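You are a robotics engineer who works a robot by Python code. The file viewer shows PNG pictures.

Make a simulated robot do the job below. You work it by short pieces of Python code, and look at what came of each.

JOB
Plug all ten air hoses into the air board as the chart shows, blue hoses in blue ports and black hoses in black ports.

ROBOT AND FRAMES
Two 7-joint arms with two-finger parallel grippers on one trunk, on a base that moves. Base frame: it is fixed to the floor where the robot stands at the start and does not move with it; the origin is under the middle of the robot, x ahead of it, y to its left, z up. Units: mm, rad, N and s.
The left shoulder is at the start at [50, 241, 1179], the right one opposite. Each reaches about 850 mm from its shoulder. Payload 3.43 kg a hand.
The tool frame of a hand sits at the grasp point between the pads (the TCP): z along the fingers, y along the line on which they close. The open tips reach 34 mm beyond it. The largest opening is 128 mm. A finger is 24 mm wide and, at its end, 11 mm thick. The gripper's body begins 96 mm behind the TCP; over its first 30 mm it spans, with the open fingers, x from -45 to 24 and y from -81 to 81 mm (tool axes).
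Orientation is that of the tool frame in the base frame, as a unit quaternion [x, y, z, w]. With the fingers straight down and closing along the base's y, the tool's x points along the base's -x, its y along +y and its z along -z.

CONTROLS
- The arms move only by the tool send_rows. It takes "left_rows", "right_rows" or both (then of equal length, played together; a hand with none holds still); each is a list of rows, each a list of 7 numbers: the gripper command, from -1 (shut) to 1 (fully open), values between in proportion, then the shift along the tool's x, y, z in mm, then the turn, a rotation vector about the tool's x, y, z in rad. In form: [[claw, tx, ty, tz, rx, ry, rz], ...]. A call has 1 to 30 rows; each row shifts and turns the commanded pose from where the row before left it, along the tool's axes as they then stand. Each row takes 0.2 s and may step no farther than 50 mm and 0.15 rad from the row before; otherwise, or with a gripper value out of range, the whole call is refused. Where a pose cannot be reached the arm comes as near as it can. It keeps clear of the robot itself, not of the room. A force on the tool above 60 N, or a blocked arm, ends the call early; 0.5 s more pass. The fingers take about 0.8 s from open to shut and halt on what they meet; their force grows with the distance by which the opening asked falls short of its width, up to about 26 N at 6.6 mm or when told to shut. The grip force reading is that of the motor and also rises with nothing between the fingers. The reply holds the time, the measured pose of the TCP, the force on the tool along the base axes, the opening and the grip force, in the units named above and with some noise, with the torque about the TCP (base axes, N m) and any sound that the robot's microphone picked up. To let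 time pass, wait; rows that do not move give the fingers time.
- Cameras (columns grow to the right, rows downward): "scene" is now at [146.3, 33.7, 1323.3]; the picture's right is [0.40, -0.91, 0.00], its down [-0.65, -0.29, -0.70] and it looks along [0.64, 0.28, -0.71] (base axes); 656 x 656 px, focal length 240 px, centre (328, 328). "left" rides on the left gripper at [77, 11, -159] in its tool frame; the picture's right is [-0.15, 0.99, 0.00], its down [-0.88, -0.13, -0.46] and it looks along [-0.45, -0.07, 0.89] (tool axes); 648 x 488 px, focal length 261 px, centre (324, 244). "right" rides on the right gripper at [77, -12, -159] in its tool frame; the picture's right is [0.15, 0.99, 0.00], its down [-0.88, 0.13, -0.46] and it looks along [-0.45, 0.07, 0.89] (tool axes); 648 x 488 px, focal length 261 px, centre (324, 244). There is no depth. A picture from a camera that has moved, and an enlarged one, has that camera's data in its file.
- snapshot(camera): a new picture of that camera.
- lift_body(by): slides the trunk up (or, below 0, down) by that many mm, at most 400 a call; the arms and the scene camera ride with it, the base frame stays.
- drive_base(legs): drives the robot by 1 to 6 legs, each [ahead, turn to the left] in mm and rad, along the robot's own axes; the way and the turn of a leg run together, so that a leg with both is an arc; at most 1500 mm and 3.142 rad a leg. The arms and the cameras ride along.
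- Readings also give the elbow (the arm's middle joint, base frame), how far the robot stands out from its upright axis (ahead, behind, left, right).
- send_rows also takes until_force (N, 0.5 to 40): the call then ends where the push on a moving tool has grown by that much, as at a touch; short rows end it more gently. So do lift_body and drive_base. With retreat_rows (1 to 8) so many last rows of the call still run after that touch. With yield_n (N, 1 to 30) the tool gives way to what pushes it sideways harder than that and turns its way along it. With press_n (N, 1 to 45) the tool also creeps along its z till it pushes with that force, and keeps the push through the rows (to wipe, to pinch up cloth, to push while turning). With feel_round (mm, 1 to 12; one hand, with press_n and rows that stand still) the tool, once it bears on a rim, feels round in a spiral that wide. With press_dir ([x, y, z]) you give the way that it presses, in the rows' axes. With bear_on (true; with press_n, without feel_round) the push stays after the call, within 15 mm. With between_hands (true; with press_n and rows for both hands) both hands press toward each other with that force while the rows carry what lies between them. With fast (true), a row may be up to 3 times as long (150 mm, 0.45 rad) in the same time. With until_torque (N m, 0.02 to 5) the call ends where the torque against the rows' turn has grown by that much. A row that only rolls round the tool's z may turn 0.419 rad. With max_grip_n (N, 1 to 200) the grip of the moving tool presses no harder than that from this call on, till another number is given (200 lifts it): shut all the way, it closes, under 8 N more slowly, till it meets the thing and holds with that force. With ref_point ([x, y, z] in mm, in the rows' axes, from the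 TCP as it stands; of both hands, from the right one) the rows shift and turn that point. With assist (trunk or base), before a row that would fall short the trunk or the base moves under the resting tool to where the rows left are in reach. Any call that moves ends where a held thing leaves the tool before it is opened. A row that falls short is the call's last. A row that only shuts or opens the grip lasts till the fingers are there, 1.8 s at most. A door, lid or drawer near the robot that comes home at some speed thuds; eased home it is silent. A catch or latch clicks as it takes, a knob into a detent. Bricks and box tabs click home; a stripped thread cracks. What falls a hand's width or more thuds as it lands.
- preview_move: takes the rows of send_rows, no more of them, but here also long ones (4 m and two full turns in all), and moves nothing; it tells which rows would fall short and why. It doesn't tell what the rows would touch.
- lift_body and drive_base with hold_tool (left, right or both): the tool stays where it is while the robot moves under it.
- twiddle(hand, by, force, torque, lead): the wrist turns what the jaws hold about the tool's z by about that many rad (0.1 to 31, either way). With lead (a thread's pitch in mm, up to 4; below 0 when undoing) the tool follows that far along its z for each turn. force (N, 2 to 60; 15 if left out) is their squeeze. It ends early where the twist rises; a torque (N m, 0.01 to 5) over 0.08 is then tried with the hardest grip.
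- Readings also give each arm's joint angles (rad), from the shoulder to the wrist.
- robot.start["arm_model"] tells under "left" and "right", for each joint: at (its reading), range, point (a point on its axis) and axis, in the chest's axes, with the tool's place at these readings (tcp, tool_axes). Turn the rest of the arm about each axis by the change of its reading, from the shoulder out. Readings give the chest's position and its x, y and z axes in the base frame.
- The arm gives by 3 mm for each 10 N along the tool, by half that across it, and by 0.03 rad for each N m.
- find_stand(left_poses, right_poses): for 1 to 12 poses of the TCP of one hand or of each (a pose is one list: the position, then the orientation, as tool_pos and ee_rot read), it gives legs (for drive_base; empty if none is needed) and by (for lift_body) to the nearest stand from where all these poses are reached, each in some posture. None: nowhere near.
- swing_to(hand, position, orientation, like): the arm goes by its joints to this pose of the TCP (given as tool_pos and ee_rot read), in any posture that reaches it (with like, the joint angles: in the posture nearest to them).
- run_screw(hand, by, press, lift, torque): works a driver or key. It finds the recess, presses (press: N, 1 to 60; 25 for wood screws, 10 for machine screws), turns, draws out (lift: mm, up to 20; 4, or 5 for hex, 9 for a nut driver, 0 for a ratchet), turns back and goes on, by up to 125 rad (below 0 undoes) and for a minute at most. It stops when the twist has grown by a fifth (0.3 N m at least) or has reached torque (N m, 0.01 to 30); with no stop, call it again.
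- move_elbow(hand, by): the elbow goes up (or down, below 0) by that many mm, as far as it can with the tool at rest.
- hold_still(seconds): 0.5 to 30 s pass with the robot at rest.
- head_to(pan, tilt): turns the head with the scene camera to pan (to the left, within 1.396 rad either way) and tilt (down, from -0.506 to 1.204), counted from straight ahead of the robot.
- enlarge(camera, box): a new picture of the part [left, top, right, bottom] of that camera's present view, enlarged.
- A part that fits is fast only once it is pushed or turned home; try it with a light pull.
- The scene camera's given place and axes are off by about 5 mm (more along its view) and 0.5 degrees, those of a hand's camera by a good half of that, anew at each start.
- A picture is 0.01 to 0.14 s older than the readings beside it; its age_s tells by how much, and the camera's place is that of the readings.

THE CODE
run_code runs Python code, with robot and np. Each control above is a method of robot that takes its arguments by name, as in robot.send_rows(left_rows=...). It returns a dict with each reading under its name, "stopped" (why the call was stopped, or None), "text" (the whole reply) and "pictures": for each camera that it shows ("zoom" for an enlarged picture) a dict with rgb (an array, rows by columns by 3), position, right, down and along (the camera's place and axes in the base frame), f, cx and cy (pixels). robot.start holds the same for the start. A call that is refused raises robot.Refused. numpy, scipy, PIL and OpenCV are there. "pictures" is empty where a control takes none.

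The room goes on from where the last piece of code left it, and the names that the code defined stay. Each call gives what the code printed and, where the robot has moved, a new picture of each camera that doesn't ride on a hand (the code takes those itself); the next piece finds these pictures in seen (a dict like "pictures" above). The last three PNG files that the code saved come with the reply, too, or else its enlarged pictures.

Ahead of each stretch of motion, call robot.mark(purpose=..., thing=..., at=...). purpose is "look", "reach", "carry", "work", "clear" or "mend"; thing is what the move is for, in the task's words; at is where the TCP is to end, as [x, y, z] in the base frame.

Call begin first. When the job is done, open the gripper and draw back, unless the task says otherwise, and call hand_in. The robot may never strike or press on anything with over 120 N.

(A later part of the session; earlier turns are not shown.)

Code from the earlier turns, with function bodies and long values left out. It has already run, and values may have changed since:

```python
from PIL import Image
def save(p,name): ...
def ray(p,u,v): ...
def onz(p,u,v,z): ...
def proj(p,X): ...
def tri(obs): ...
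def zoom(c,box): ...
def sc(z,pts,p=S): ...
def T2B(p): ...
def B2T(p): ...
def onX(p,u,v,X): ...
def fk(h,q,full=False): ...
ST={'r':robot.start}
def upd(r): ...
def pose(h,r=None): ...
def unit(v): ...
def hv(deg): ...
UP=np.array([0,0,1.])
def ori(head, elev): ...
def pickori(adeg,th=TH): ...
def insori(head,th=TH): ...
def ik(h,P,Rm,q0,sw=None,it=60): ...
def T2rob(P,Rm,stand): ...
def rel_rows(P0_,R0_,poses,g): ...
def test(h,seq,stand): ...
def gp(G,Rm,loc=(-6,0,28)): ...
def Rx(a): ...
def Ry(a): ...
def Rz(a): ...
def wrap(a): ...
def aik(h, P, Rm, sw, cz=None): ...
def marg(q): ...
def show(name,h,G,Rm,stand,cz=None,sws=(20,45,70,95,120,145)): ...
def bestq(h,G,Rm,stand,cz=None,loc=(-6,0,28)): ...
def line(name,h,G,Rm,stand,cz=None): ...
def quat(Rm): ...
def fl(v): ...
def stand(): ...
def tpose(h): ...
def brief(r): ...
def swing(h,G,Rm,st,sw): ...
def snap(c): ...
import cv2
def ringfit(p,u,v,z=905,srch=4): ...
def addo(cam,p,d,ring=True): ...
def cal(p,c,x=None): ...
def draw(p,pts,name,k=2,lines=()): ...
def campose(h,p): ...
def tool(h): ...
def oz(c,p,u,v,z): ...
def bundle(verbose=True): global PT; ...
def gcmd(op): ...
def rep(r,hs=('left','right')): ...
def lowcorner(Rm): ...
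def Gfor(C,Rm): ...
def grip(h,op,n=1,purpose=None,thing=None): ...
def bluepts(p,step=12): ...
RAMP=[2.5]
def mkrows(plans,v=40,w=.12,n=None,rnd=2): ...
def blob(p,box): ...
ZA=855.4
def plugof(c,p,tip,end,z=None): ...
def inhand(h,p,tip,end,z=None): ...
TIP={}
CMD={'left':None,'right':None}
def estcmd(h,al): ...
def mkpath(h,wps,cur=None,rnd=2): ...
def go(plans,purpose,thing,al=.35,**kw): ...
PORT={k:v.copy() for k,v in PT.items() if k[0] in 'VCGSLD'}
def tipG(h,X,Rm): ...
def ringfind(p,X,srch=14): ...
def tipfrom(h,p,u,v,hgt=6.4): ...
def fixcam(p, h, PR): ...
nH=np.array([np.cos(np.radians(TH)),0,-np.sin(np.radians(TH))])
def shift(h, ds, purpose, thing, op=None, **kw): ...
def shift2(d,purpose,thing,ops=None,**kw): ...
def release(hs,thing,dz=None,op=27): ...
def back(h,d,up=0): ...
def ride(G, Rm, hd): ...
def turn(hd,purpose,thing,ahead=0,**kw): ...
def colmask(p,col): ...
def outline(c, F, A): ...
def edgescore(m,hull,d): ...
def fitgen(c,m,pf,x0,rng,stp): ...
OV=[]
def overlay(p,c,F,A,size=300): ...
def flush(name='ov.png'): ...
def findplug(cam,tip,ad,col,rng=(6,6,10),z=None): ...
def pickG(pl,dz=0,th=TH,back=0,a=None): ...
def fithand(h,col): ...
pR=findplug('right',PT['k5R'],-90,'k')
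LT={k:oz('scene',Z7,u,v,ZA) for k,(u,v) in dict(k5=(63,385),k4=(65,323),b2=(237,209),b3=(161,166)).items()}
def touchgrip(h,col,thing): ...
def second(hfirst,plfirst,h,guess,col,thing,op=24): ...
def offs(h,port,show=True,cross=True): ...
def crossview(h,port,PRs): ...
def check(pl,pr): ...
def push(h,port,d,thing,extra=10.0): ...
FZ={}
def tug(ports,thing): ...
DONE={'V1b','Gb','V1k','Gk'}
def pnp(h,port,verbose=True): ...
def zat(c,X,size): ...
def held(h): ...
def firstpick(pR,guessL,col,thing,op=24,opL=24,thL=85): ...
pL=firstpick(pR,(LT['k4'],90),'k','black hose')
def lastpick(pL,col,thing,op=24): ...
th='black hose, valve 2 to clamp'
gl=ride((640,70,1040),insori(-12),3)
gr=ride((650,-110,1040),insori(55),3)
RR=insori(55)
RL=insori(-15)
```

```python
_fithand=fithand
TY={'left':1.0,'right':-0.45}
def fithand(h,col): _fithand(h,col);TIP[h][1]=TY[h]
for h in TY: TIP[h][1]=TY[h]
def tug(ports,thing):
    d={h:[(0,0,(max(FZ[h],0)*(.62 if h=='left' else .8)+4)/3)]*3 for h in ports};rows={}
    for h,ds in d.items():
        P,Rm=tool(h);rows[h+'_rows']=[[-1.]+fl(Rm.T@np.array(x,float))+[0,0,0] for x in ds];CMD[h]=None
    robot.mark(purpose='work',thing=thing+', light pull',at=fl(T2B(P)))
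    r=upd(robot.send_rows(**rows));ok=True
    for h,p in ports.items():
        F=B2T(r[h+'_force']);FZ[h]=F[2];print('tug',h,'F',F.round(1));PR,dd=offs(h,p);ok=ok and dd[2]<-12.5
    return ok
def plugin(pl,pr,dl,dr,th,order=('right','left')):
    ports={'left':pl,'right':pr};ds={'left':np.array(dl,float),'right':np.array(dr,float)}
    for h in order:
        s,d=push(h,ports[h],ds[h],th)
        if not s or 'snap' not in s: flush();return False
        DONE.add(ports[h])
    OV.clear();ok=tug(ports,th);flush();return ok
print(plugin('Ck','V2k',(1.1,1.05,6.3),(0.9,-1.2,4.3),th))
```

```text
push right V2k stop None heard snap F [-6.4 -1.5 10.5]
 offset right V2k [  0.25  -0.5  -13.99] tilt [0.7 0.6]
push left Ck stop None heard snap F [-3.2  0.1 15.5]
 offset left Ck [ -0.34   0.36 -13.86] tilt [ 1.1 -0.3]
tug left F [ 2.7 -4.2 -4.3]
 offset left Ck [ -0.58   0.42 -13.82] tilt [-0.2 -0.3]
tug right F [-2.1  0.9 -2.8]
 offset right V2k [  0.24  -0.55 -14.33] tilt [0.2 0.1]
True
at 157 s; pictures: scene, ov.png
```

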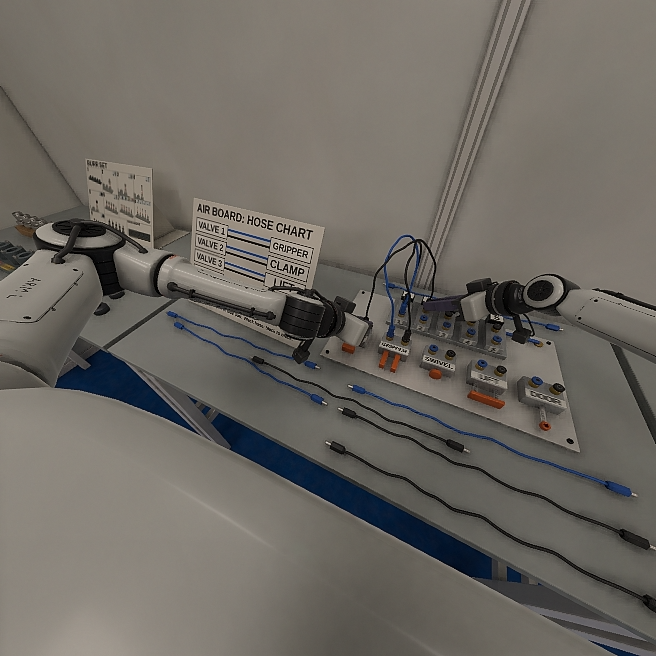

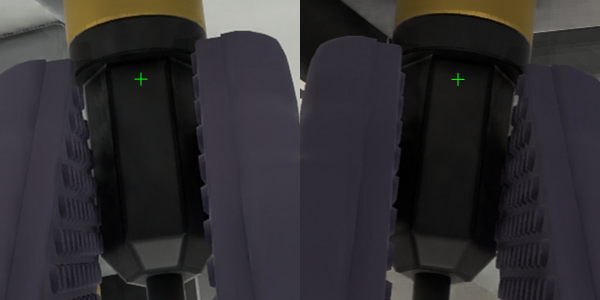

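```python
s=stand();st=(s[0],s[1],37)
line('pick','right',(975,-381,856),pickori(-60),st)
for G,R_ in (((955,-385,920),ori(118,120)),((935,-400,1080),ori(80,70)),((910,-400,1250),ori(40,42)),((860,-380,1330),ori(35,35)),((680,-200,1340),ori(65,35)),((540,100,1330),ori(95,35)),((485,380,1300),ori(105,35)),((485,380,1230),ori(105,38)),((475,220,1050),ori(95,65)),((465,50,915),ori(90,90))): line(str(G),'right',G,R_,st)
line('pickL','left',(455,440,856),pickori(90),st);line('waitL','left',(290,520,980),ori(-90,90),st)
```

```text
pick       m0.73 sw75 [ 1.4   1.1  -1.74  0.89  0.98 -1.28 -1.45] E [ 622. -338. 1148.] W [ 892. -238. 1062.]
(955, -385, 920) m0.60 sw80 [ 1.66  1.2  -1.83  0.94  1.18 -1.41 -1.6 ] E [ 611. -365. 1186.] W [ 895. -273. 1152.]
(935, -400, 1080) out
(910, -400, 1250) m0.26 sw145 [ 2.59  1.45 -1.56  0.82  1.49 -1.74 -0.68] E [ 544. -445. 1226.] W [ 757. -529. 1422.]
(860, -380, 1330) m-0.17 sw10 [ 3.13  0.45  1.93  1.12 -2.36 -1.29 -1.34] E [ 435. -334. 1450.] W [ 680. -506. 1477.]
(680, -200, 1340) m-0.79 sw145 [-1.94  1.43  3.09  1.69  2.14 -1.74 -0.11] E [ 495. -484. 1213.] W [ 587. -399. 1487.]
(540, 100, 1330) m0.60 sw105 [ 2.32  1.07 -1.39  1.91  2.21 -1.22  0.09] E [ 590. -357. 1295.] W [ 559. -119. 1477.]
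(485, 380, 1300) m0.66 sw80 [ 2.13  0.26 -1.51  1.28  2.11 -0.94 -0.08] E [ 579. -111. 1341.] W [ 542.  168. 1447.]
(485, 380, 1230) m0.69 sw80 [ 2.03  0.29 -1.54  1.41  2.   -0.88 -0.01] E [ 595. -111. 1315.] W [ 540.  175. 1388.]
(475, 220, 1050) m0.54 sw55 [ 2.31  0.41 -2.01  1.97  2.01 -0.84  0.38] E [ 578. -171. 1369.] W [ 485.  103. 1287.]
(465, 50, 915) m0.24 sw45 [ 2.32  0.37 -2.31  2.28  1.94 -0.86  0.58] E [ 576. -161. 1369.] W [ 465.   44. 1179.]
pickL      m0.46 sw65 [ 1.69  0.34 -2.11  1.67  1.1  -1.54 -0.78] E [ 231.  415. 1205.] W [ 455.  275. 1062.]
waitL      m0.47 sw80 [ 2.1   1.1  -2.06  1.67  1.8  -1.54 -1.71] E [  -4.  465. 1249.] W [ 290.  526. 1244.]
at 157 s; pictures: none, as the robot has not moved
```

```python
st=(222,-44,18)
line('pick','right',(975,-381,856),pickori(-60),st)
for G,R_ in (((955,-380,920),ori(118,120)),((925,-370,1080),ori(85,70)),((900,-350,1240),ori(50,42)),((840,-320,1320),ori(45,35)),((700,-230,1330),ori(60,35)),((600,-60,1330),ori(80,35))): line(str(G),'right',G,R_,st)
st=(152,-56,8)
for G,R_ in (((510,-160,1330),ori(70,35)),((480,130,1310),ori(85,35)),((480,130,1230),ori(88,38)),((475,-20,1050),ori(90,65)),((470,-190,915),ori(90,90))): line(str(G),'right',G,R_,st)
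line('pickL','left',(455,190,856),pickori(90),st)
line('V2b','right',(816,-54,920),insori(50),st);line('Cb','left',(722,116,920),insori(-10),st)
```

```text
pick       m0.67 sw75 [ 1.47  0.73 -1.83  0.95  0.98 -1.34 -1.37] E [ 634. -365. 1150.] W [ 892. -238. 1062.]
(955, -380, 920) m0.59 sw75 [ 1.69  0.81 -1.91  1.02  1.25 -1.42 -1.48] E [ 625. -390. 1199.] W [ 895. -268. 1152.]
(925, -370, 1080) out
(900, -350, 1240) m0.53 sw110 [ 2.34  1.26 -1.79  1.07  2.08 -1.48 -0.65] E [ 515. -506. 1255.] W [ 771. -503. 1412.]
(840, -320, 1320) m0.50 sw125 [ 2.42  1.36 -1.58  1.38  1.95 -1.5  -0.29] E [ 490. -525. 1243.] W [ 685. -475. 1467.]
(700, -230, 1330) m0.41 sw135 [ 2.25  1.44 -1.2   1.76  2.15 -1.6  -0.08] E [ 478. -535. 1222.] W [ 590. -420. 1477.]
(600, -60, 1330) m0.54 sw115 [ 2.31  1.18 -1.29  1.98  2.32 -1.31  0.04] E [ 522. -494. 1273.] W [ 562. -276. 1477.]
(510, -160, 1330) m0.53 sw125 [ 2.13  1.22 -1.04  1.99  2.31 -1.41  0.07] E [ 372. -557. 1252.] W [ 435. -366. 1477.]
(480, 130, 1310) m0.71 sw80 [ 2.2   0.44 -1.32  1.81  2.07 -0.94  0.25] E [ 480. -370. 1352.] W [ 461.  -89. 1457.]
(480, 130, 1230) m0.57 sw65 [ 2.32  0.48 -1.66  1.94  2.23 -0.67  0.07] E [ 459. -382. 1372.] W [ 473.  -82. 1388.]
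(475, -20, 1050) m0.28 sw45 [ 2.6   0.51 -2.24  2.24  2.44 -0.67 -0.29] E [ 406. -402. 1412.] W [ 475. -137. 1287.]
(470, -190, 915) m0.09 sw50 [ 2.4   0.64 -2.47  2.42  1.83 -0.92 -0.04] E [ 441. -436. 1358.] W [ 470. -196. 1179.]
pickL      m0.35 sw60 [ 1.79  0.18 -2.19  2.05  1.58 -1.65  0.09] E [ 463.  270. 1236.] W [ 455.   25. 1062.]
V2b        m0.97 sw90 [ 1.37  0.73 -1.58  1.55  1.29 -0.56  0.18] E [ 499. -445. 1131.] W [ 684. -212. 1085.]
Cb         m0.52 sw75 [ 1.65  0.68 -1.98  1.99  0.52 -0.92  1.5 ] E [ 393.  403. 1191.] W [ 519.  152. 1085.]
at 157 s; pictures: none, as the robot has not moved
```

```python
def ride2(G,Rm,st):
    s=stand();Q=Rz(np.radians(s[2]-st[2]));return np.array([s[0],s[1],0])+Q@(np.array(G,float)-[st[0],st[1],0]),Q@Rm
release(('left','right'),th,{'left':-2,'right':-1.5},op=25)
st=(222,-44,18)
gl=ride2((359,474,1000),ori(-100,90),st);gr=ride2((945,-365,980),pickori(-60,54),st);print(gl[0],gr[0])
r=go({'left':[(back('left',50),None,25),((620,160,1010),ori(-50,60),26),(gl[0],gl[1],26)],
      'right':[(back('right',60),None,25),((790,-220,1030),ori(65,55),30),((780,-430,1020),ori(90,95),34),(gr[0],gr[1],36)]},'reach','blue hose behind the board',v=35,w=.12)
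if r is not None:
    turn(18,'reach','blue hose behind the board',ahead=71);rep(ST['r'])
    pR=findplug('right',PT['rrR'],-90,'b',rng=(8,8,10));flush();save(snap('right'),'a.png')
```

```text
released [(24.5, array([-0.1, -0.2, -0.4])), (24.4, array([ 0.8, -0.2,  0. ]))]
[ 433.32  399.78 1000.  ] [ 750.45 -573.22  980.  ]
t 161.9 stop: None {"left joints allow a turn about the tool's z of": [1.222, -4.538], "right joints allow a turn about the tool's z of": [4.538, -1.571]}
  left G [ 434.57  399.74 1001.49] F [-0.1 -0.6  0. ] op 25.8 q [ 2.05  1.71 -1.68  2.1   1.7  -1.91 -1.65] E [ 171.  498. 1164.]
  right G [ 750.23 -572.41  981.59] F [1.3 0.  0.1] op 35.7 q [ 1.95  0.8  -2.17  1.2   1.31 -1.46 -1.4 ] E [ 432. -495. 1253.]
  err left [ 1.2  -0.14  1.52] [ 4. -1.  2.]
  err right [-0.3   0.91  1.55] [-3. -3. -1.]
stand [222.2 -41.1  18.3] None
t 163.4 stop: None {}
  left G [ 359.69  473.84 1002.94] F [-0.4  0.2 -0.1] op 25.8 q [ 2.04  1.71 -1.68  2.1   1.7  -1.91 -1.66] E [  79.  492. 1161.]
  right G [ 946.94 -362.27  981.09] F [ 0.9 -0.1  0. ] op 35.7 q [ 1.95  0.8  -2.17  1.2   1.31 -1.46 -1.4 ] E [ 618. -384. 1252.]
 plug right tip [ 974.7 -414.2  855.4] dir -90.5 score 0.70
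at 163 s; pictures: scene, ov.png, a.png
```

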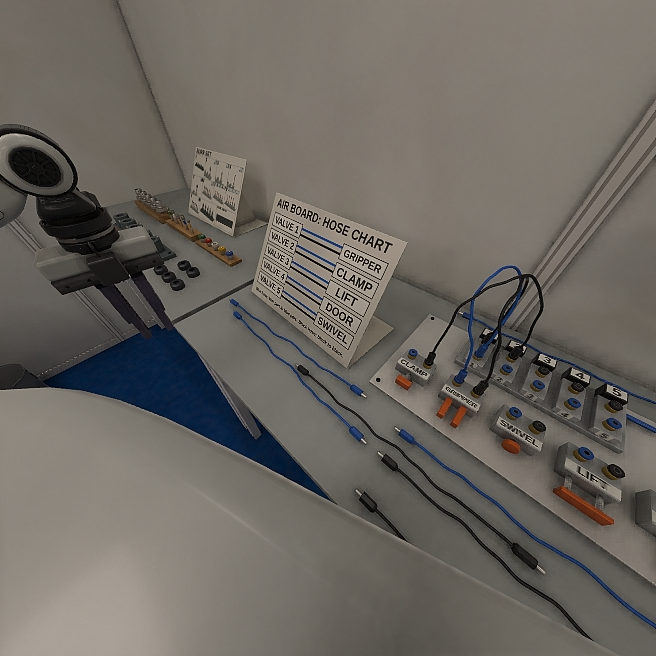

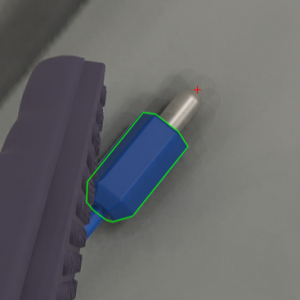

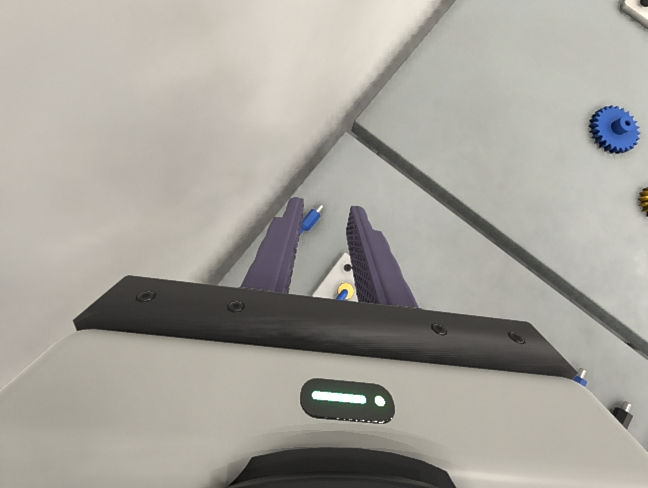

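```python
G,Rp=pickG(pR,6,a=-61,back=-2)
r=go({'right':[(G+[-6,5,50],Rp,36),(G,Rp,36)]},'reach','blue hose behind the board',v=25)
touchgrip('right','b','blue hose behind the board');flush()
```

```text
t 165.2 stop: None {"right joints allow a turn about the tool's z of": [4.363, -1.571]}
  right G [ 974.69 -386.17  861.9 ] F [ 0.8 -0.7  0.6] op 35.7 q [ 1.62  0.72 -2.12  0.97  1.18 -1.26 -1.32] E [ 641. -356. 1181.]
  err right [-0.25 -2.09 -0.29] [-0. -0.  3.]
 touch right True corner [ 975.8 -382.7  850.1] F [-0.3  1.   1.7]
right opening 14.8 grip 25.8 F [-0.5 -0.4  1.4] None
 in hand right face ahead of corner 24.2 side -1.2 yaw 3.8 score 0.57 tip [20.72 -2.14 54.85]
at 167 s; pictures: scene, ov.png
```

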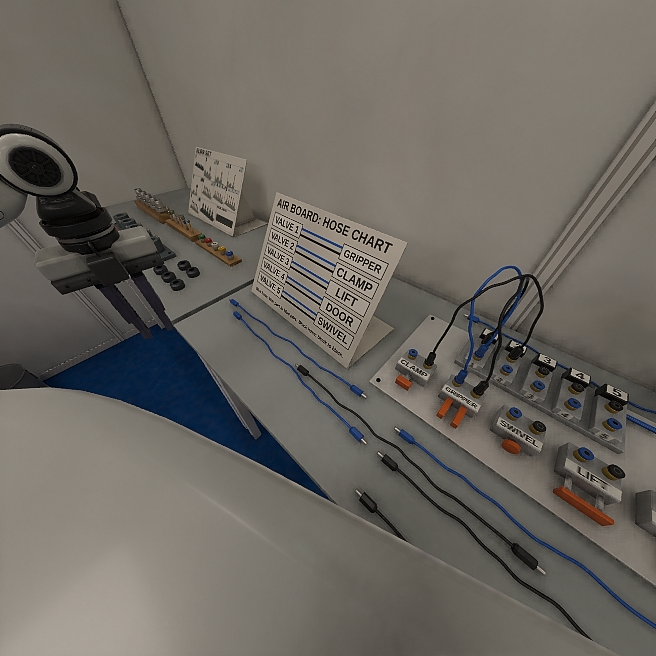

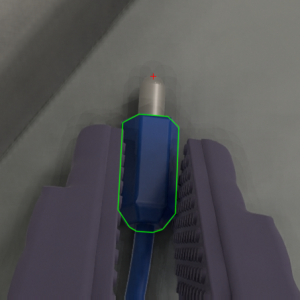

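```python
P,Rm=tool('right');d=hv(-61)
robot.mark(purpose='mend',thing='blue hose behind the board',at=fl(T2B(P+d*7)))
rows=[[gcmd(19),0,0,0,0,0,0]]*3+[[gcmd(19)]+fl(Rm.T@(d*3.5+UP*.5))+[0,0,0],[gcmd(19)]+fl(Rm.T@(d*3.5-UP*.3))+[0,0,0]]
r=upd(robot.send_rows(right_rows=rows));grip('right',0);fithand('right','b');flush();P,Rm=tool('right');print(P+Rm@lowcorner(Rm))
```

```text
right opening 14.3 grip 26.0 F [0.8 0.1 1.6] None
 in hand right face ahead of corner 24.6 side -0.1 yaw 1.0 score 0.63 tip [21.09 -0.36 55.17]
[ 980.54 -390.84  849.44]
at 170 s; pictures: scene, ov.png
```

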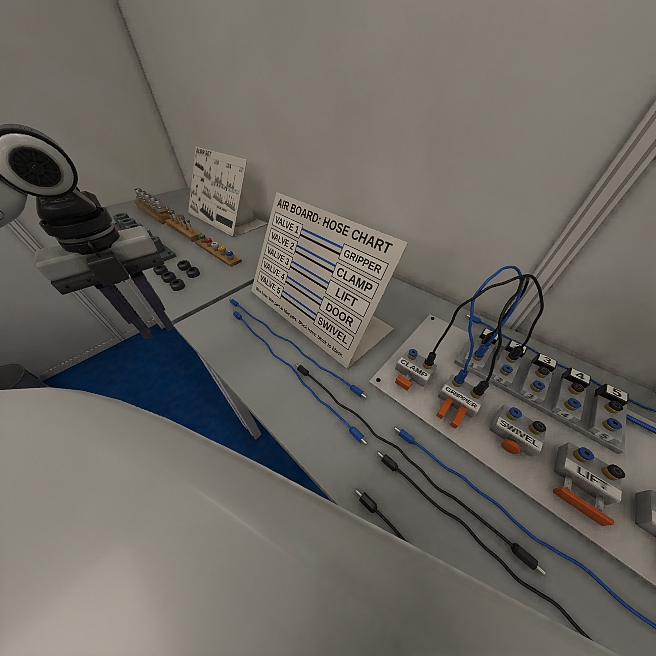

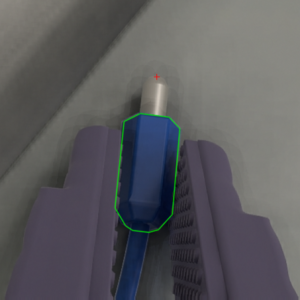

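```python
grip('right',30)
P,Rm=tool('right');C=P+Rm@lowcorner(Rm)
pR=findplug('right',C+hv(-68)*38,-70,'b',rng=(6,6,15));flush();print(C,(pR[0]-C)@hv(pR[1])-14,(pR[0]-hv(pR[1])*30-C)@hv(29))
```

```text
right opening 29.1 grip 0.1 F [1.6 1.3 2.3] None
 plug right tip [ 990.2 -427.9  855.4] dir -73.7 score 0.85
[ 979.21 -388.68  849.31] 26.75768509014243 -2.8044461466962116
at 171 s; pictures: scene, ov.png
```

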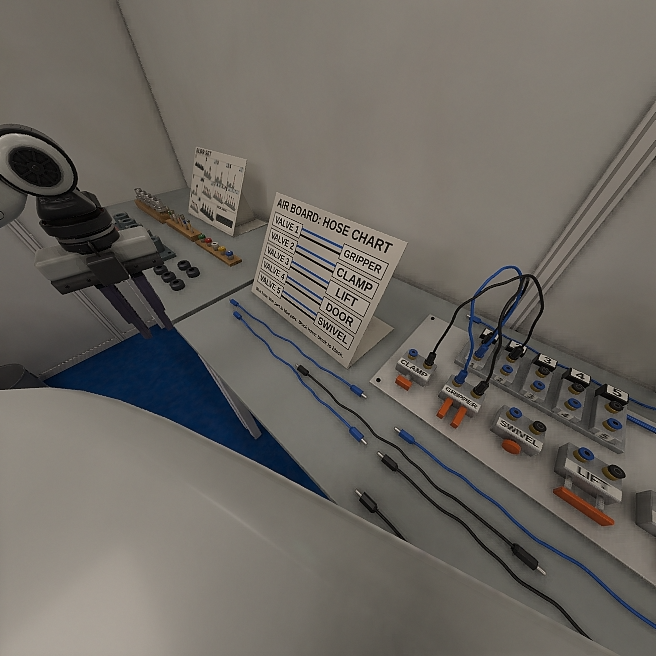

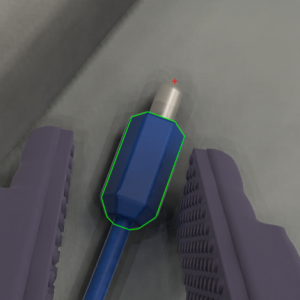

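```python
dC=pR[0]-hv(pR[1])*29.5-C;dC[2]=0
r=shift('right',[dC*.5+UP*1.2,dC*.5-UP*.2],'mend','blue hose behind the board')
grip('right',0);fithand('right','b');flush();P,Rm=tool('right');print(P+Rm@lowcorner(Rm))
```

```text
t 171.7 stop: None {"right joints allow a turn about the tool's z of": [4.538, -1.571]}
  right G [ 981.35 -401.67  855.23] F [ 0.3  0.1 -0.4] op 29.8 q [ 1.6   0.72 -2.1   0.92  1.17 -1.23 -1.36] E [ 640. -358. 1173.]
right opening 14.7 grip 26.3 F [ 1.2 -0.5  1.5] None
 in hand right face ahead of corner 15.2 side 0.9 yaw -2.4 score 0.40 tip [13.83  1.48 49.07]
[ 979.84 -402.23  850.72]
at 172 s; pictures: scene, ov.png
```

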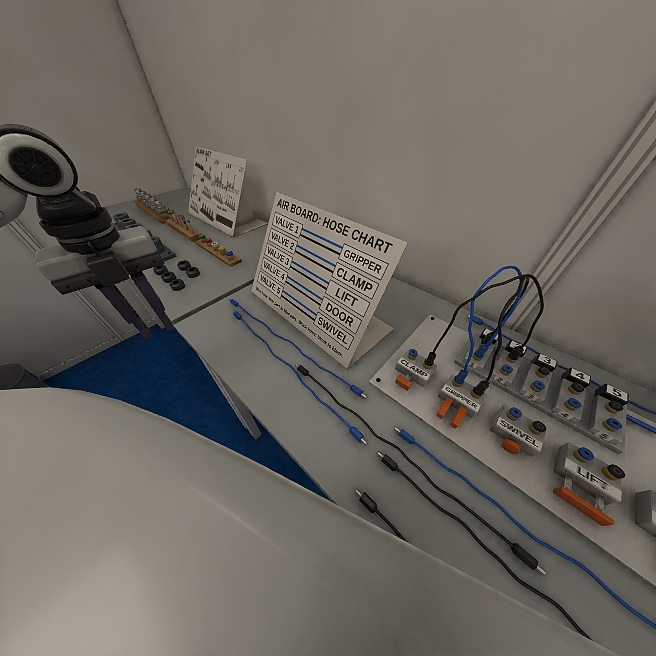

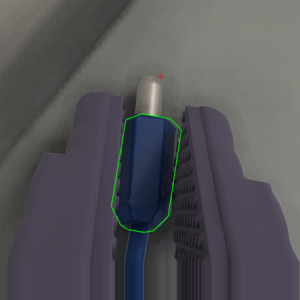

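```python
th='blue hose, valve 2 to clamp'
RAMP[0]=4
W=[((960,-395,920),ori(116,120),0),((900,-380,1060),ori(80,65),0),((895,-365,1230),ori(52,42),0),((850,-335,1350),ori(45,33),0),((700,-250,1360),ori(60,33),0)]
r=go({'right':W},'carry',th,v=28,w=.1)
RAMP[0]=2.5
save(snap('right'),'a.png')
```

```text
t 180.4 stop: None {"right joints allow a turn about the tool's z of": [3.142, -2.793]}
  right G [ 702.43 -247.56 1358.8 ] F [ 0.1 -0.3  0.4] op 14.7 q [ 2.31  1.42 -1.19  1.65  2.16 -1.67 -0.12] E [ 485. -528. 1232.]
  err right [ 2.5   2.31 -1.13] [-0.  3.  3.]
at 181 s; pictures: scene, a.png
```

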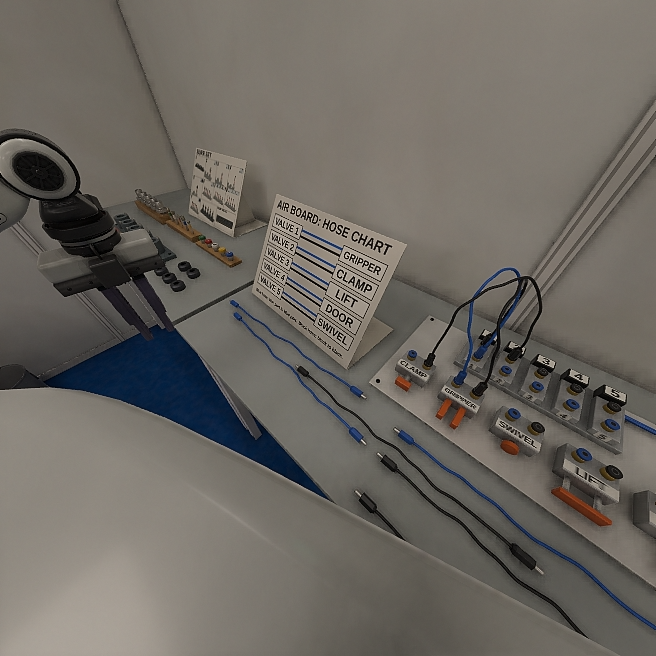

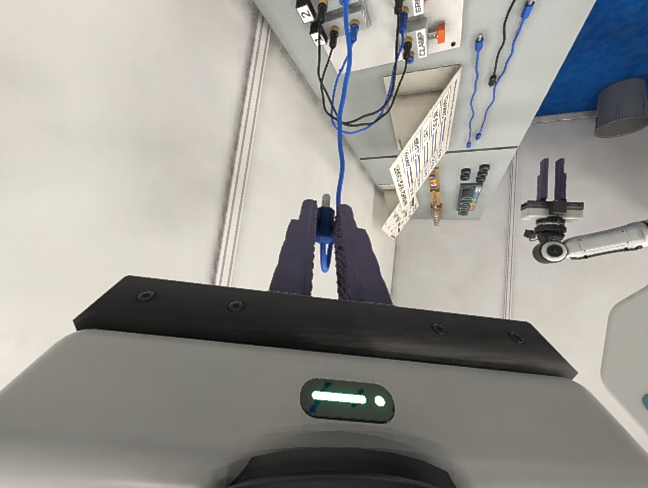

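```python
robot.mark(purpose='look',thing='hanging blue hose',at=fl(pose('right')[0]))
upd(robot.head_to(pan=-0.05,tilt=0.794))
save(snap('scene'),'a.png')
```

```text
at 182 s; pictures: scene, a.png
```

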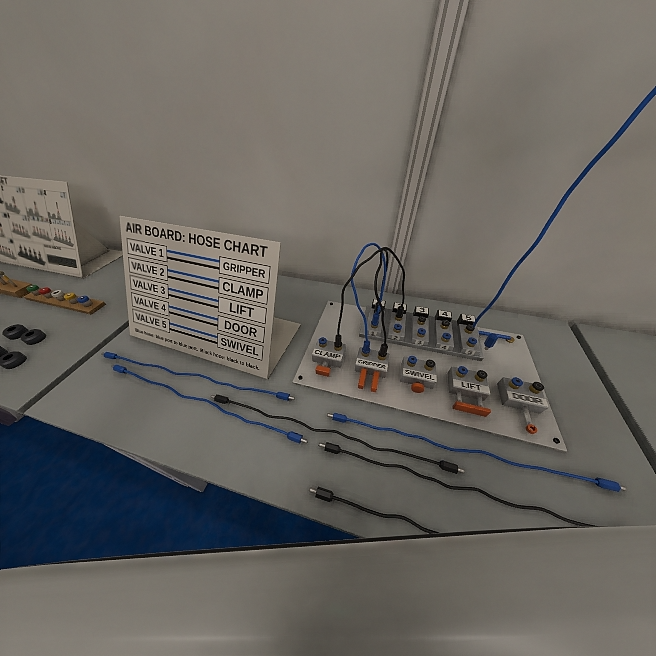

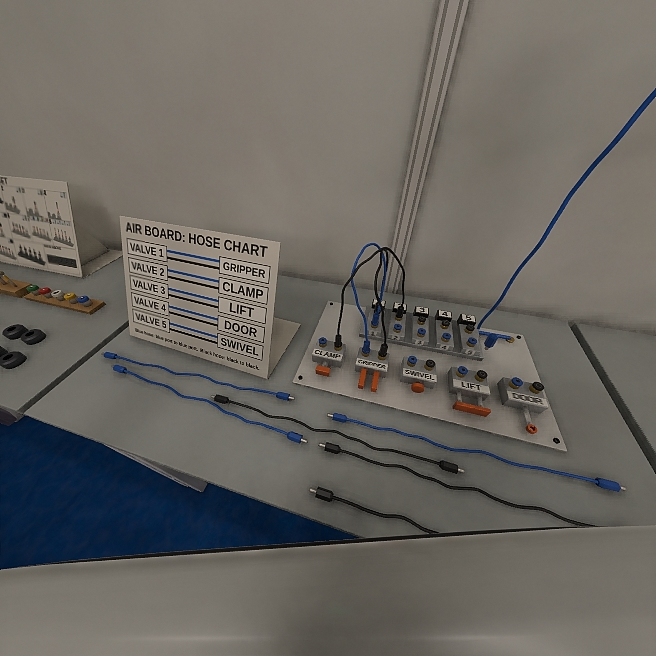

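```python
c=cal(seen['scene'],'scene');print(onX(c,490,342,745),onX(c,560,210,745),onX(c,650,95,745))
turn(10,'carry',th,ahead=-71)
RAMP[0]=6
r=go({'right':[((520,-100,1360),ori(75,33),0),((462,200,1350),ori(88,35),0),((462,215,1290),ori(88,36),0)]},'carry',th,v=28,w=.1)
RAMP[0]=2.5
save(snap('left'),'a.png')
```

```text
[ 745.   -223.37  968.98] [ 745.   -196.63 1214.72] [ 745.   -208.09 1318.57]
stand [154.5 -59.   10.5] None
t 192.2 stop: None {"right joints allow a turn about the tool's z of": [3.142, -3.316]}
  right G [ 458.22  212.02 1287.41] F [ 0.8  0.5 -0.9] op 14.6 q [ 2.22  0.24 -1.41  1.7   2.01 -0.85  0.3 ] E [ 495. -296. 1368.]
  err right [-3.69 -3.03 -2.46] [-4. -3.  5.]
at 192 s; pictures: scene, a.png
```

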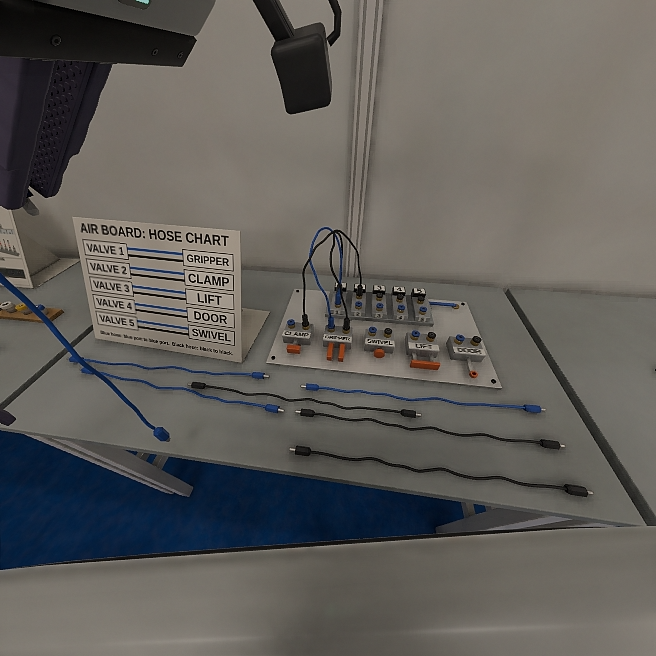

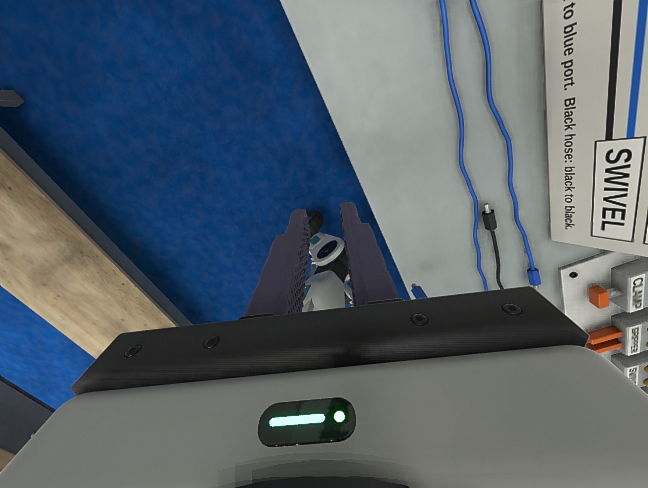

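```python
out=[]
for i in range(14):
    a=snap('scene');u=blob(a,(90,395,260,470));out.append(oz('scene',a,*u,895)[:2])
print(np.array(out).round().tolist());flush()
```

```text
[[353.0, 360.0], [378.0, 165.0], [377.0, 167.0], [353.0, 360.0], [353.0, 360.0], [353.0, 360.0], [353.0, 360.0], [353.0, 360.0], [353.0, 360.0], [353.0, 360.0], [353.0, 360.0], [353.0, 360.0], [353.0, 360.0], [353.0, 360.0]]
at 196 s; pictures: ov.png
```

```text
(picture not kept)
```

```python
out=[];ims=[]
for i in range(12):
    a=snap('scene');m=bluepts(a).astype(np.uint8);tb=np.zeros_like(m)
    cv2.fillPoly(tb,[proj(cal(a,'scene'),T2B([(406,100,849),(406,520,849),(490,520,849),(490,100,849)])).astype(np.int32)],1)
    d=cv2.GaussianBlur(cv2.distanceTransform(m*tb,cv2.DIST_L2,3),(0,0),1.5);v,u=np.unravel_index(d.argmax(),d.shape);out.append([*oz('scene',a,u+.5,v+.5,895)[:2].round(),round(float(d.max()),1)])
    if i%2==0: ims.append(a['rgb'][360:490,90:270])
print(np.array(out).tolist());Image.fromarray(np.hstack(ims)).save('a.png')
```

```text
[[434.0, 303.0, 3.1], [436.0, 302.0, 2.7], [439.0, 301.0, 2.8], [442.0, 298.0, 3.1], [449.0, 299.0, 2.8], [450.0, 295.0, 2.8], [458.0, 294.0, 2.2], [458.0, 291.0, 2.3], [462.0, 289.0, 2.4], [464.0, 288.0, 2.1], [465.0, 283.0, 2.3], [465.0, 283.0, 2.4]]
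at 199 s; pictures: a.png
```

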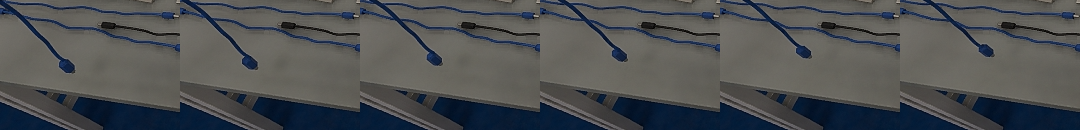

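```python
r=go({'right':[((474,208,1245),ori(88,38),0),((476,50,1080),ori(90,62),0),((478,-120,935),ori(90,86),0)],
      'left':[((400,410,1010),ori(-100,92),26),((450,330,990),ori(-92,100),26)]},'carry',th,v=28,w=.1)
a=zat('scene',(455,270,856),130);save(a,'a.png');F_s=a
```

```text
t 205.5 stop: None {"left joints allow a turn about the tool's z of": [2.094, -3.84], "right joints allow a turn about the tool's z of": [3.142, -3.142]}
  right G [ 476.94 -120.21  933.89] F [-0.1 -0.3 -0.7] op 14.6 q [ 2.03  0.72 -1.98  2.36  1.74 -1.2   0.16] E [ 500. -432. 1285.]
  left G [449.71 331.46 990.16] F [ 0.2 -0.3 -0.1] op 25.8 q [ 1.94  1.24 -1.73  2.19  1.65 -1.77 -0.86] E [ 220.  491. 1226.]
  err right [-1.15 -0.18 -1.1 ] [-1. -1. -4.]
  err left [-0.26  1.61  0.15] [-5.  1. -3.]
at 205 s; pictures: scene, a.png
```

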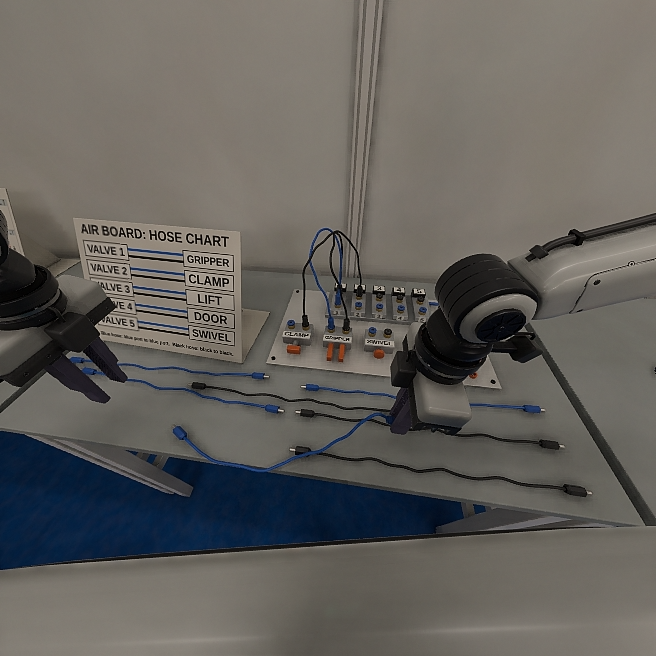

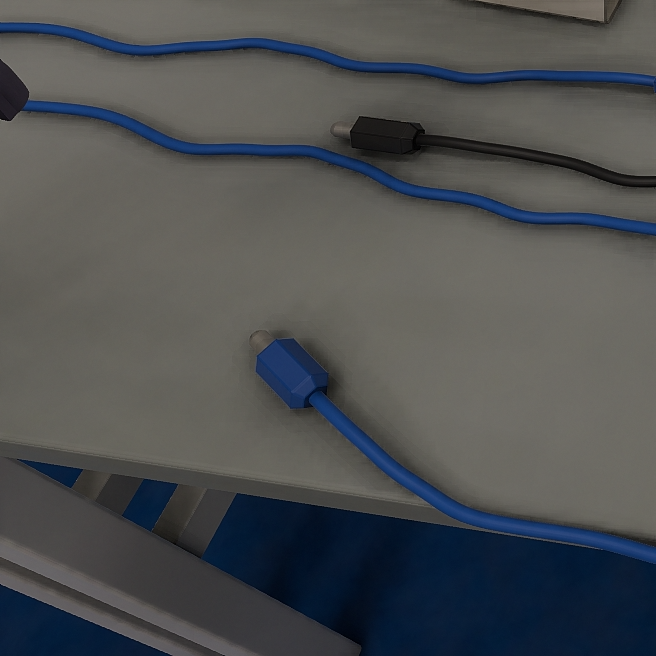

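```python
t=oz('scene',F_s,258,335,ZA);e=oz('scene',F_s,314,396,ZA);ad=np.degrees(np.arctan2(*(t-e)[[1,0]]));print(t,e,ad,np.linalg.norm(t-e))
pL=findplug('scene',t,ad,'b');pL=findplug('left',t,ad,'b');flush()
for a in (pL[1],70,80): line('L%d'%a,'left',pickG(pL,a=a)[0],pickori(a),stand())
```

```text
[449.64 296.98 855.4 ] [430.53 262.27 855.4 ] 61.16492155224698 39.6192399865233
 plug scene tip [449.8 298.7 855.4] dir 62.2 score 0.74
 plug left tip [449.6 297.9 855.4] dir 62.3 score 0.63
L62        m0.04 sw50 [ 1.94  0.34 -2.48  2.47  1.07 -1.52 -0.08] E [ 419.  330. 1272.] W [ 358.  123. 1062.]
L70        m0.11 sw50 [ 1.95  0.32 -2.45  2.4   1.2  -1.51 -0.04] E [ 422.  323. 1274.] W [ 378.  114. 1062.]
L80        m0.21 sw60 [ 1.83  0.42 -2.3   2.31  1.28 -1.65 -0.04] E [ 417.  350. 1240.] W [ 406.  107. 1062.]
at 205 s; pictures: ov.png
```

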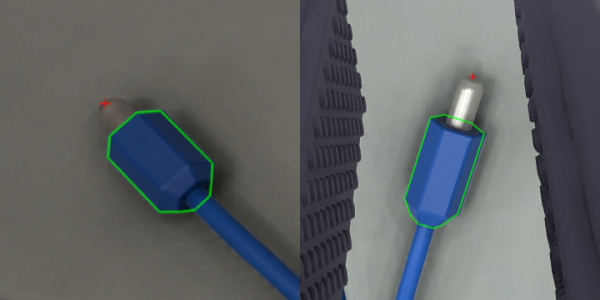

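```python
G,Rp=pickG(pL,6,a=72,back=-1)
r=go({'left':[(G+[0,0,45],Rp,28),(G,Rp,28)]},'reach','blue hose',v=22,w=.1)
if r is not None: touchgrip('left','b','blue hose')
flush()
```

```text
t 207.8 stop: None {"left joints allow a turn about the tool's z of": [2.967, -3.142]}
  left G [436.53 270.61 861.64] F [-0.5 -0.3 -0.1] op 28.0 q [ 1.73  0.53 -2.22  2.39  1.12 -1.78 -0.15] E [ 407.  378. 1212.]
  err left [ 1.31  0.02 -0.63] [ 6. -2.  4.]
 touch left True corner [434.3 270.2 851.1] F [ 0.5 -0.1  0.7]
left opening 14.8 grip 26.2 F [0.7 0.4 0.5] None
 in hand left face ahead of corner 18.0 side 0.1 yaw 1.5 score 0.60 tip [16.04 -0.29 50.79]
at 210 s; pictures: scene, ov.png
```

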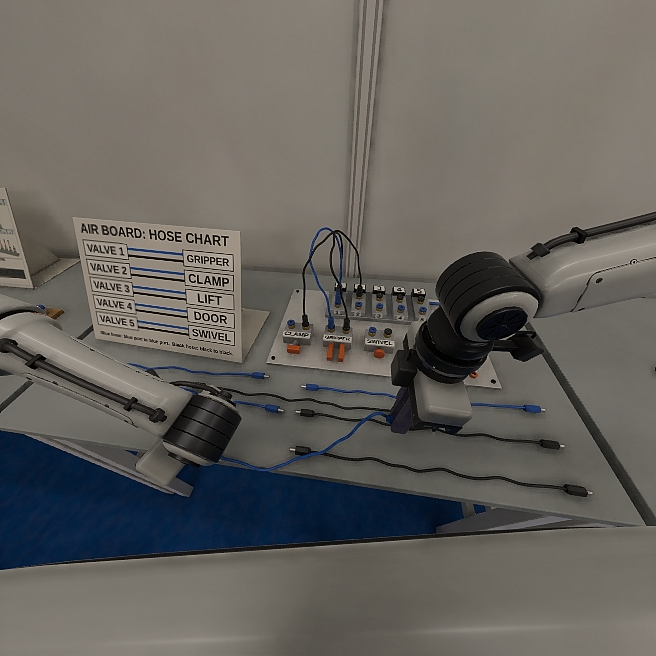

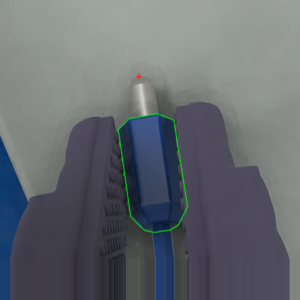

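```python
TIP['right']=np.array([13.9,-0.45,49.0])
RR=insori(48);RL=insori(-10)
r=go({'left':[((465,262,930),ori(-100,120),0),((560,205,1030),ori(-55,72),0),((690,130,1060),RL,0),(tipG('left',PORT['Cb']+[0,0,70],RL),RL,0),(tipG('left',PORT['Cb']+[0,0,7],RL),RL,0)],
      'right':[((510,-110,980),ori(85,72),0),((600,-110,1040),ori(68,50),0),((760,-100,1060),RR,0),(tipG('right',PORT['V2b']+[-2,-5,70],RR),RR,0),(tipG('right',PORT['V2b']+[0,1,7],RR),RR,0)]},'carry',th,v=30,w=.11)
if r is not None: D=check('Cb','V2b')
```

```text
t 216.0 stop: None {"left joints allow a turn about the tool's z of": [5.061, -3.142], "right joints allow a turn about the tool's z of": [2.793, -4.887]}
  left G [721.38 113.96 938.91] F [ 0.1 -0.4 -0.7] op 14.7 q [ 1.58  0.68 -1.83  1.99  0.6  -0.96  1.35] E [ 380.  412. 1172.]
  right G [815.24 -53.95 933.88] F [-0.1 -0.7  0.1] op 14.6 q [ 1.69  0.77 -1.98  1.65  1.24 -0.4   0.48] E [ 511. -444. 1196.]
  err left [ 0.55 -1.15  0.2 ] [-4.  5. -6.]
  err right [ 0.24 -0.72 -1.98] [-1. -1.  2.]
Traceback (most recent call last):
  File "code56", line 18, in check
    for h,p in (('left',pl),('right',pr)): PRs[h],D[h]=offs(h,p)
                                                       ~~~~^^^^^
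  File "code56", line 2, in offs
    PR=pnp(h,port,verbose=False);X=PR[0]+PR[1]@TIP[h];d=X-PORT[port];print(' offset',h,port,d.round(2),'tilt',np.degrees((PR[1]@aH)[:2]).round(1))
  File "code58", line 12, in pnp
    z=zoom(h,[round(u-54),round(max(0,v-40)),round(u+54),round(max(0,v-40))+81]);o=ringfind(cal(z,h),X,int(4.5*z['f']/d))
  File "code3", line 17, in zoom
    return robot.enlarge(camera=c,box=[int(b) for b in box])['pictures']['zoom']
           ~~~~~~~~~~~~~^^^^^^^^^^^^^^^^^^^^^^^^^^^^^^^^^^^^
Refused: -2 is not a number from 0 to 648
at 216 s; pictures: scene, 903_zoom.png, 904_zoom.png, 905_zoom.png
```

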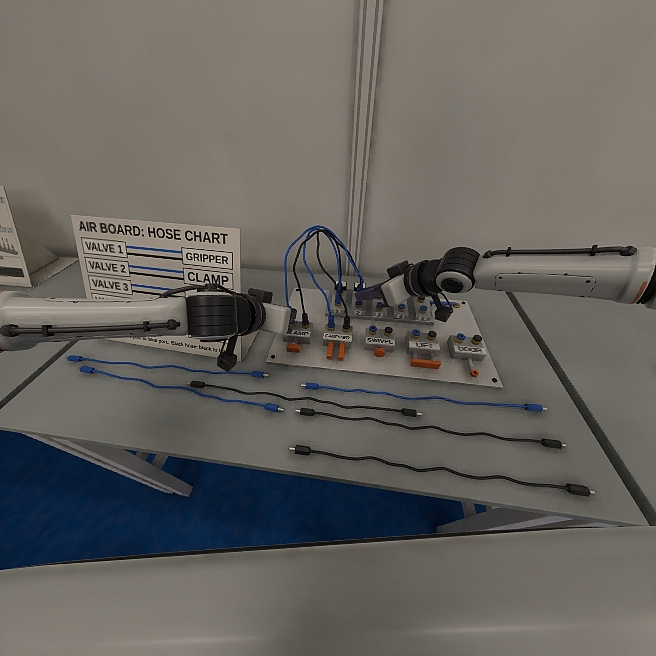

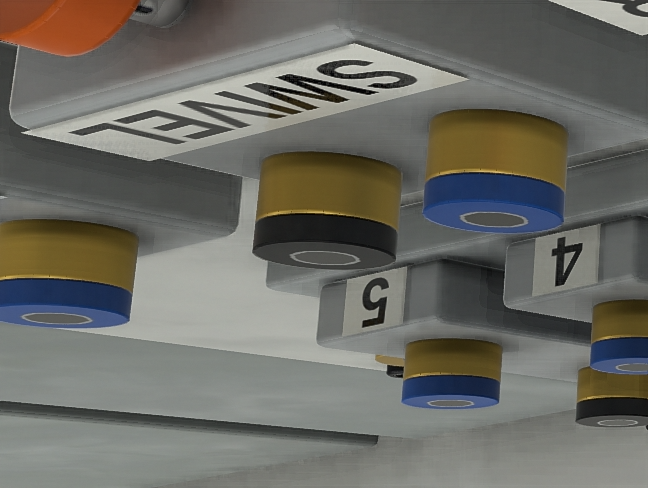

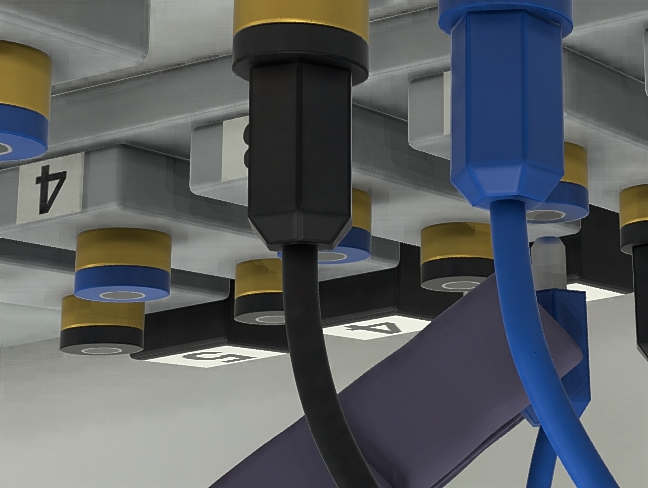

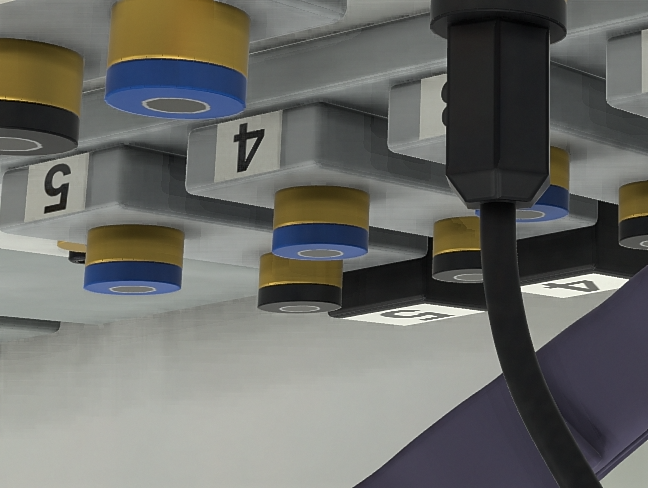

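```python
def zoom(c,box):
    Ww,Hh=(656,656) if c=='scene' else (648,488);l,t,r_,b=[int(x) for x in box]
    dx=max(0,-l)-max(0,r_-Ww);dy=max(0,-t)-max(0,b-Hh)
    return robot.enlarge(camera=c,box=[l+dx,t+dy,r_+dx,b+dy])['pictures']['zoom']
OV.clear();D=check('Cb','V2b')
```

```text
pnp left ['Cb', 'V2b', 'Sb', 'Sk', 'V4b', 'Lb'] shift [-0.85  1.4  -2.96] sd [0.52 0.14 0.27] res 0.5
 offset left Cb [-0.63 -0.11  4.07] tilt [-0.4 -0.2]
 offset right V2b [ 1.2  -1.79  4.48] tilt [ 0.2 -0.1]
at 216 s; pictures: a.png, b.png
```

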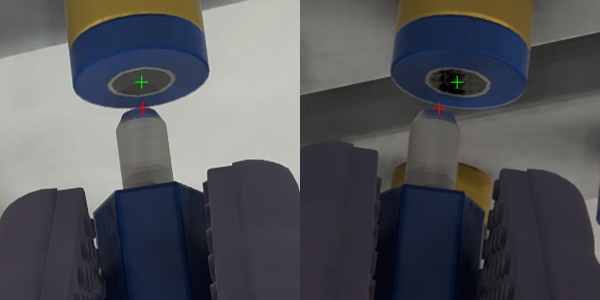

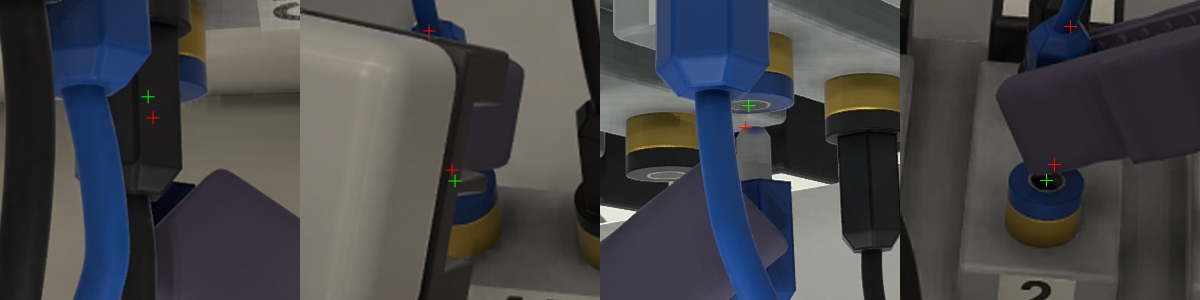

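```python
TIP['right']=TIP['right']-nH*1.3
print(plugin('Cb','V2b',(-0.6,-0.1,4.1),(2.4,-1.0,4.3),th))
```

```text
push right V2b stop None heard snap F [-2.6 -5.1 13.6]
 offset right V2b [ -0.46  -0.17 -12.64] tilt [0.9 0.6]
push left Cb stop None heard snap F [-6.   2.8 15.8]
 pnp left ['Sb', 'Sk', 'V4b', 'Lb', 'V5b'] shift [-0.01  1.89 -0.66] sd [0.78 0.6  0.59] res 0.5
 offset left Cb [ -0.14   0.37 -13.8 ] tilt [ 0.4 -0.1]
tug left F [-3.2 -0.2 -1.2]
 pnp left ['Sb', 'Sk', 'V4b', 'Lb', 'V5b'] shift [-0.5   0.63 -1.29] sd [0.77 0.6  0.6 ] res 0.5
 offset left Cb [ -0.35   0.58 -13.76] tilt [-0.8 -0.2]
tug right F [ 3.9  1.1 -6.6]
 offset right V2b [ -0.39  -0.21 -13.57] tilt [-0.1 -0.2]
True
at 222 s; pictures: scene, ov.png
```

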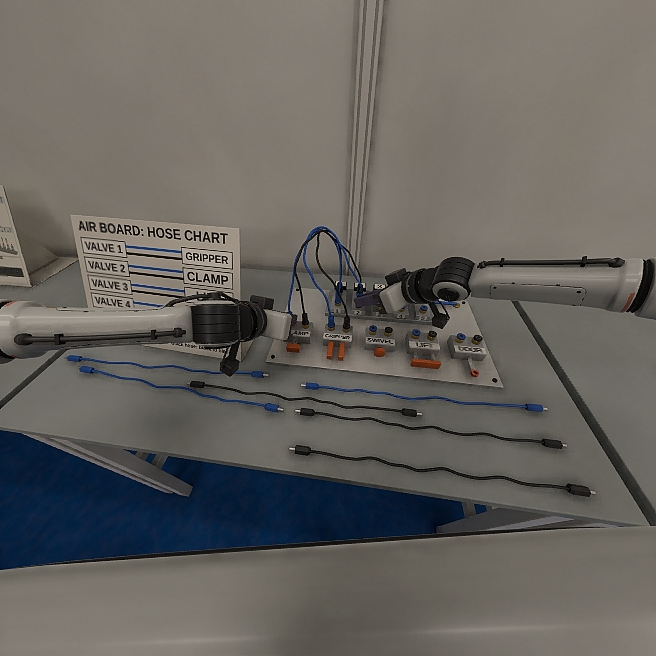

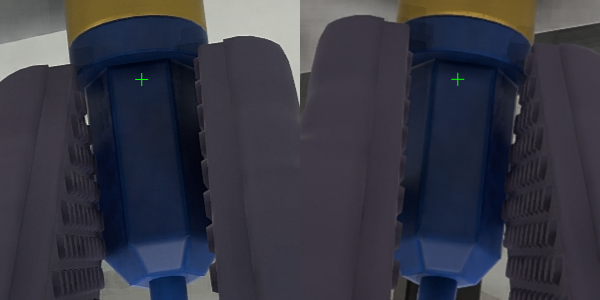

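```python
release(('left','right'),th,{'right':-3},op=25)
gl=ride((440,20,960),ori(-90,92),-6);gr=ride((431,-415,925),pickori(-90,55),-6);print(gl[0],gr[0])
r=go({'left':[(back('left',50),None,25),((600,150,1010),ori(-45,58),26),(gl[0],gl[1],26)],
      'right':[(back('right',55),None,25),((700,-200,1020),ori(60,55),26),((580,-300,1000),ori(90,95),26),(gr[0],gr[1],26)]},'reach','black hose',v=35,w=.12)
if r is not None:
    turn(-6,'reach','black hose')
    pR=findplug('right',PT['k1R'],-90,'k');flush()
```

```text
released [(24.6, array([-1.4,  0.2, -0.4])), (24.7, array([-0. ,  0.3, -0.1]))]
[405.89  97.75 960.  ] [ 520.51 -321.97  925.  ]
t 227.0 stop: None {"left joints allow a turn about the tool's z of": [3.316, -3.491], "right joints allow a turn about the tool's z of": [3.142, -2.793]}
  left G [405.5  101.46 959.64] F [-0.2 -0.2  0.1] op 25.9 q [ 2.08  0.61 -1.85  2.39  1.87 -1.33  0.2 ] E [ 363.  388. 1299.]
  right G [ 521.06 -318.86  925.68] F [-0.2 -0.2  0.6] op 25.9 q [ 2.02  0.79 -2.18  2.4   1.49 -1.77 -0.16] E [ 492. -452. 1270.]
  err left [-0.66  3.71 -0.38] [  0. -10.  -4.]
  err right [0.33 3.33 0.58] [-8. -7.  1.]
stand [157.  -59.1  -6.1] None
 plug right tip [ 431.2 -457.2  855.4] dir -90.4 score 0.69
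at 228 s; pictures: scene, ov.png
```

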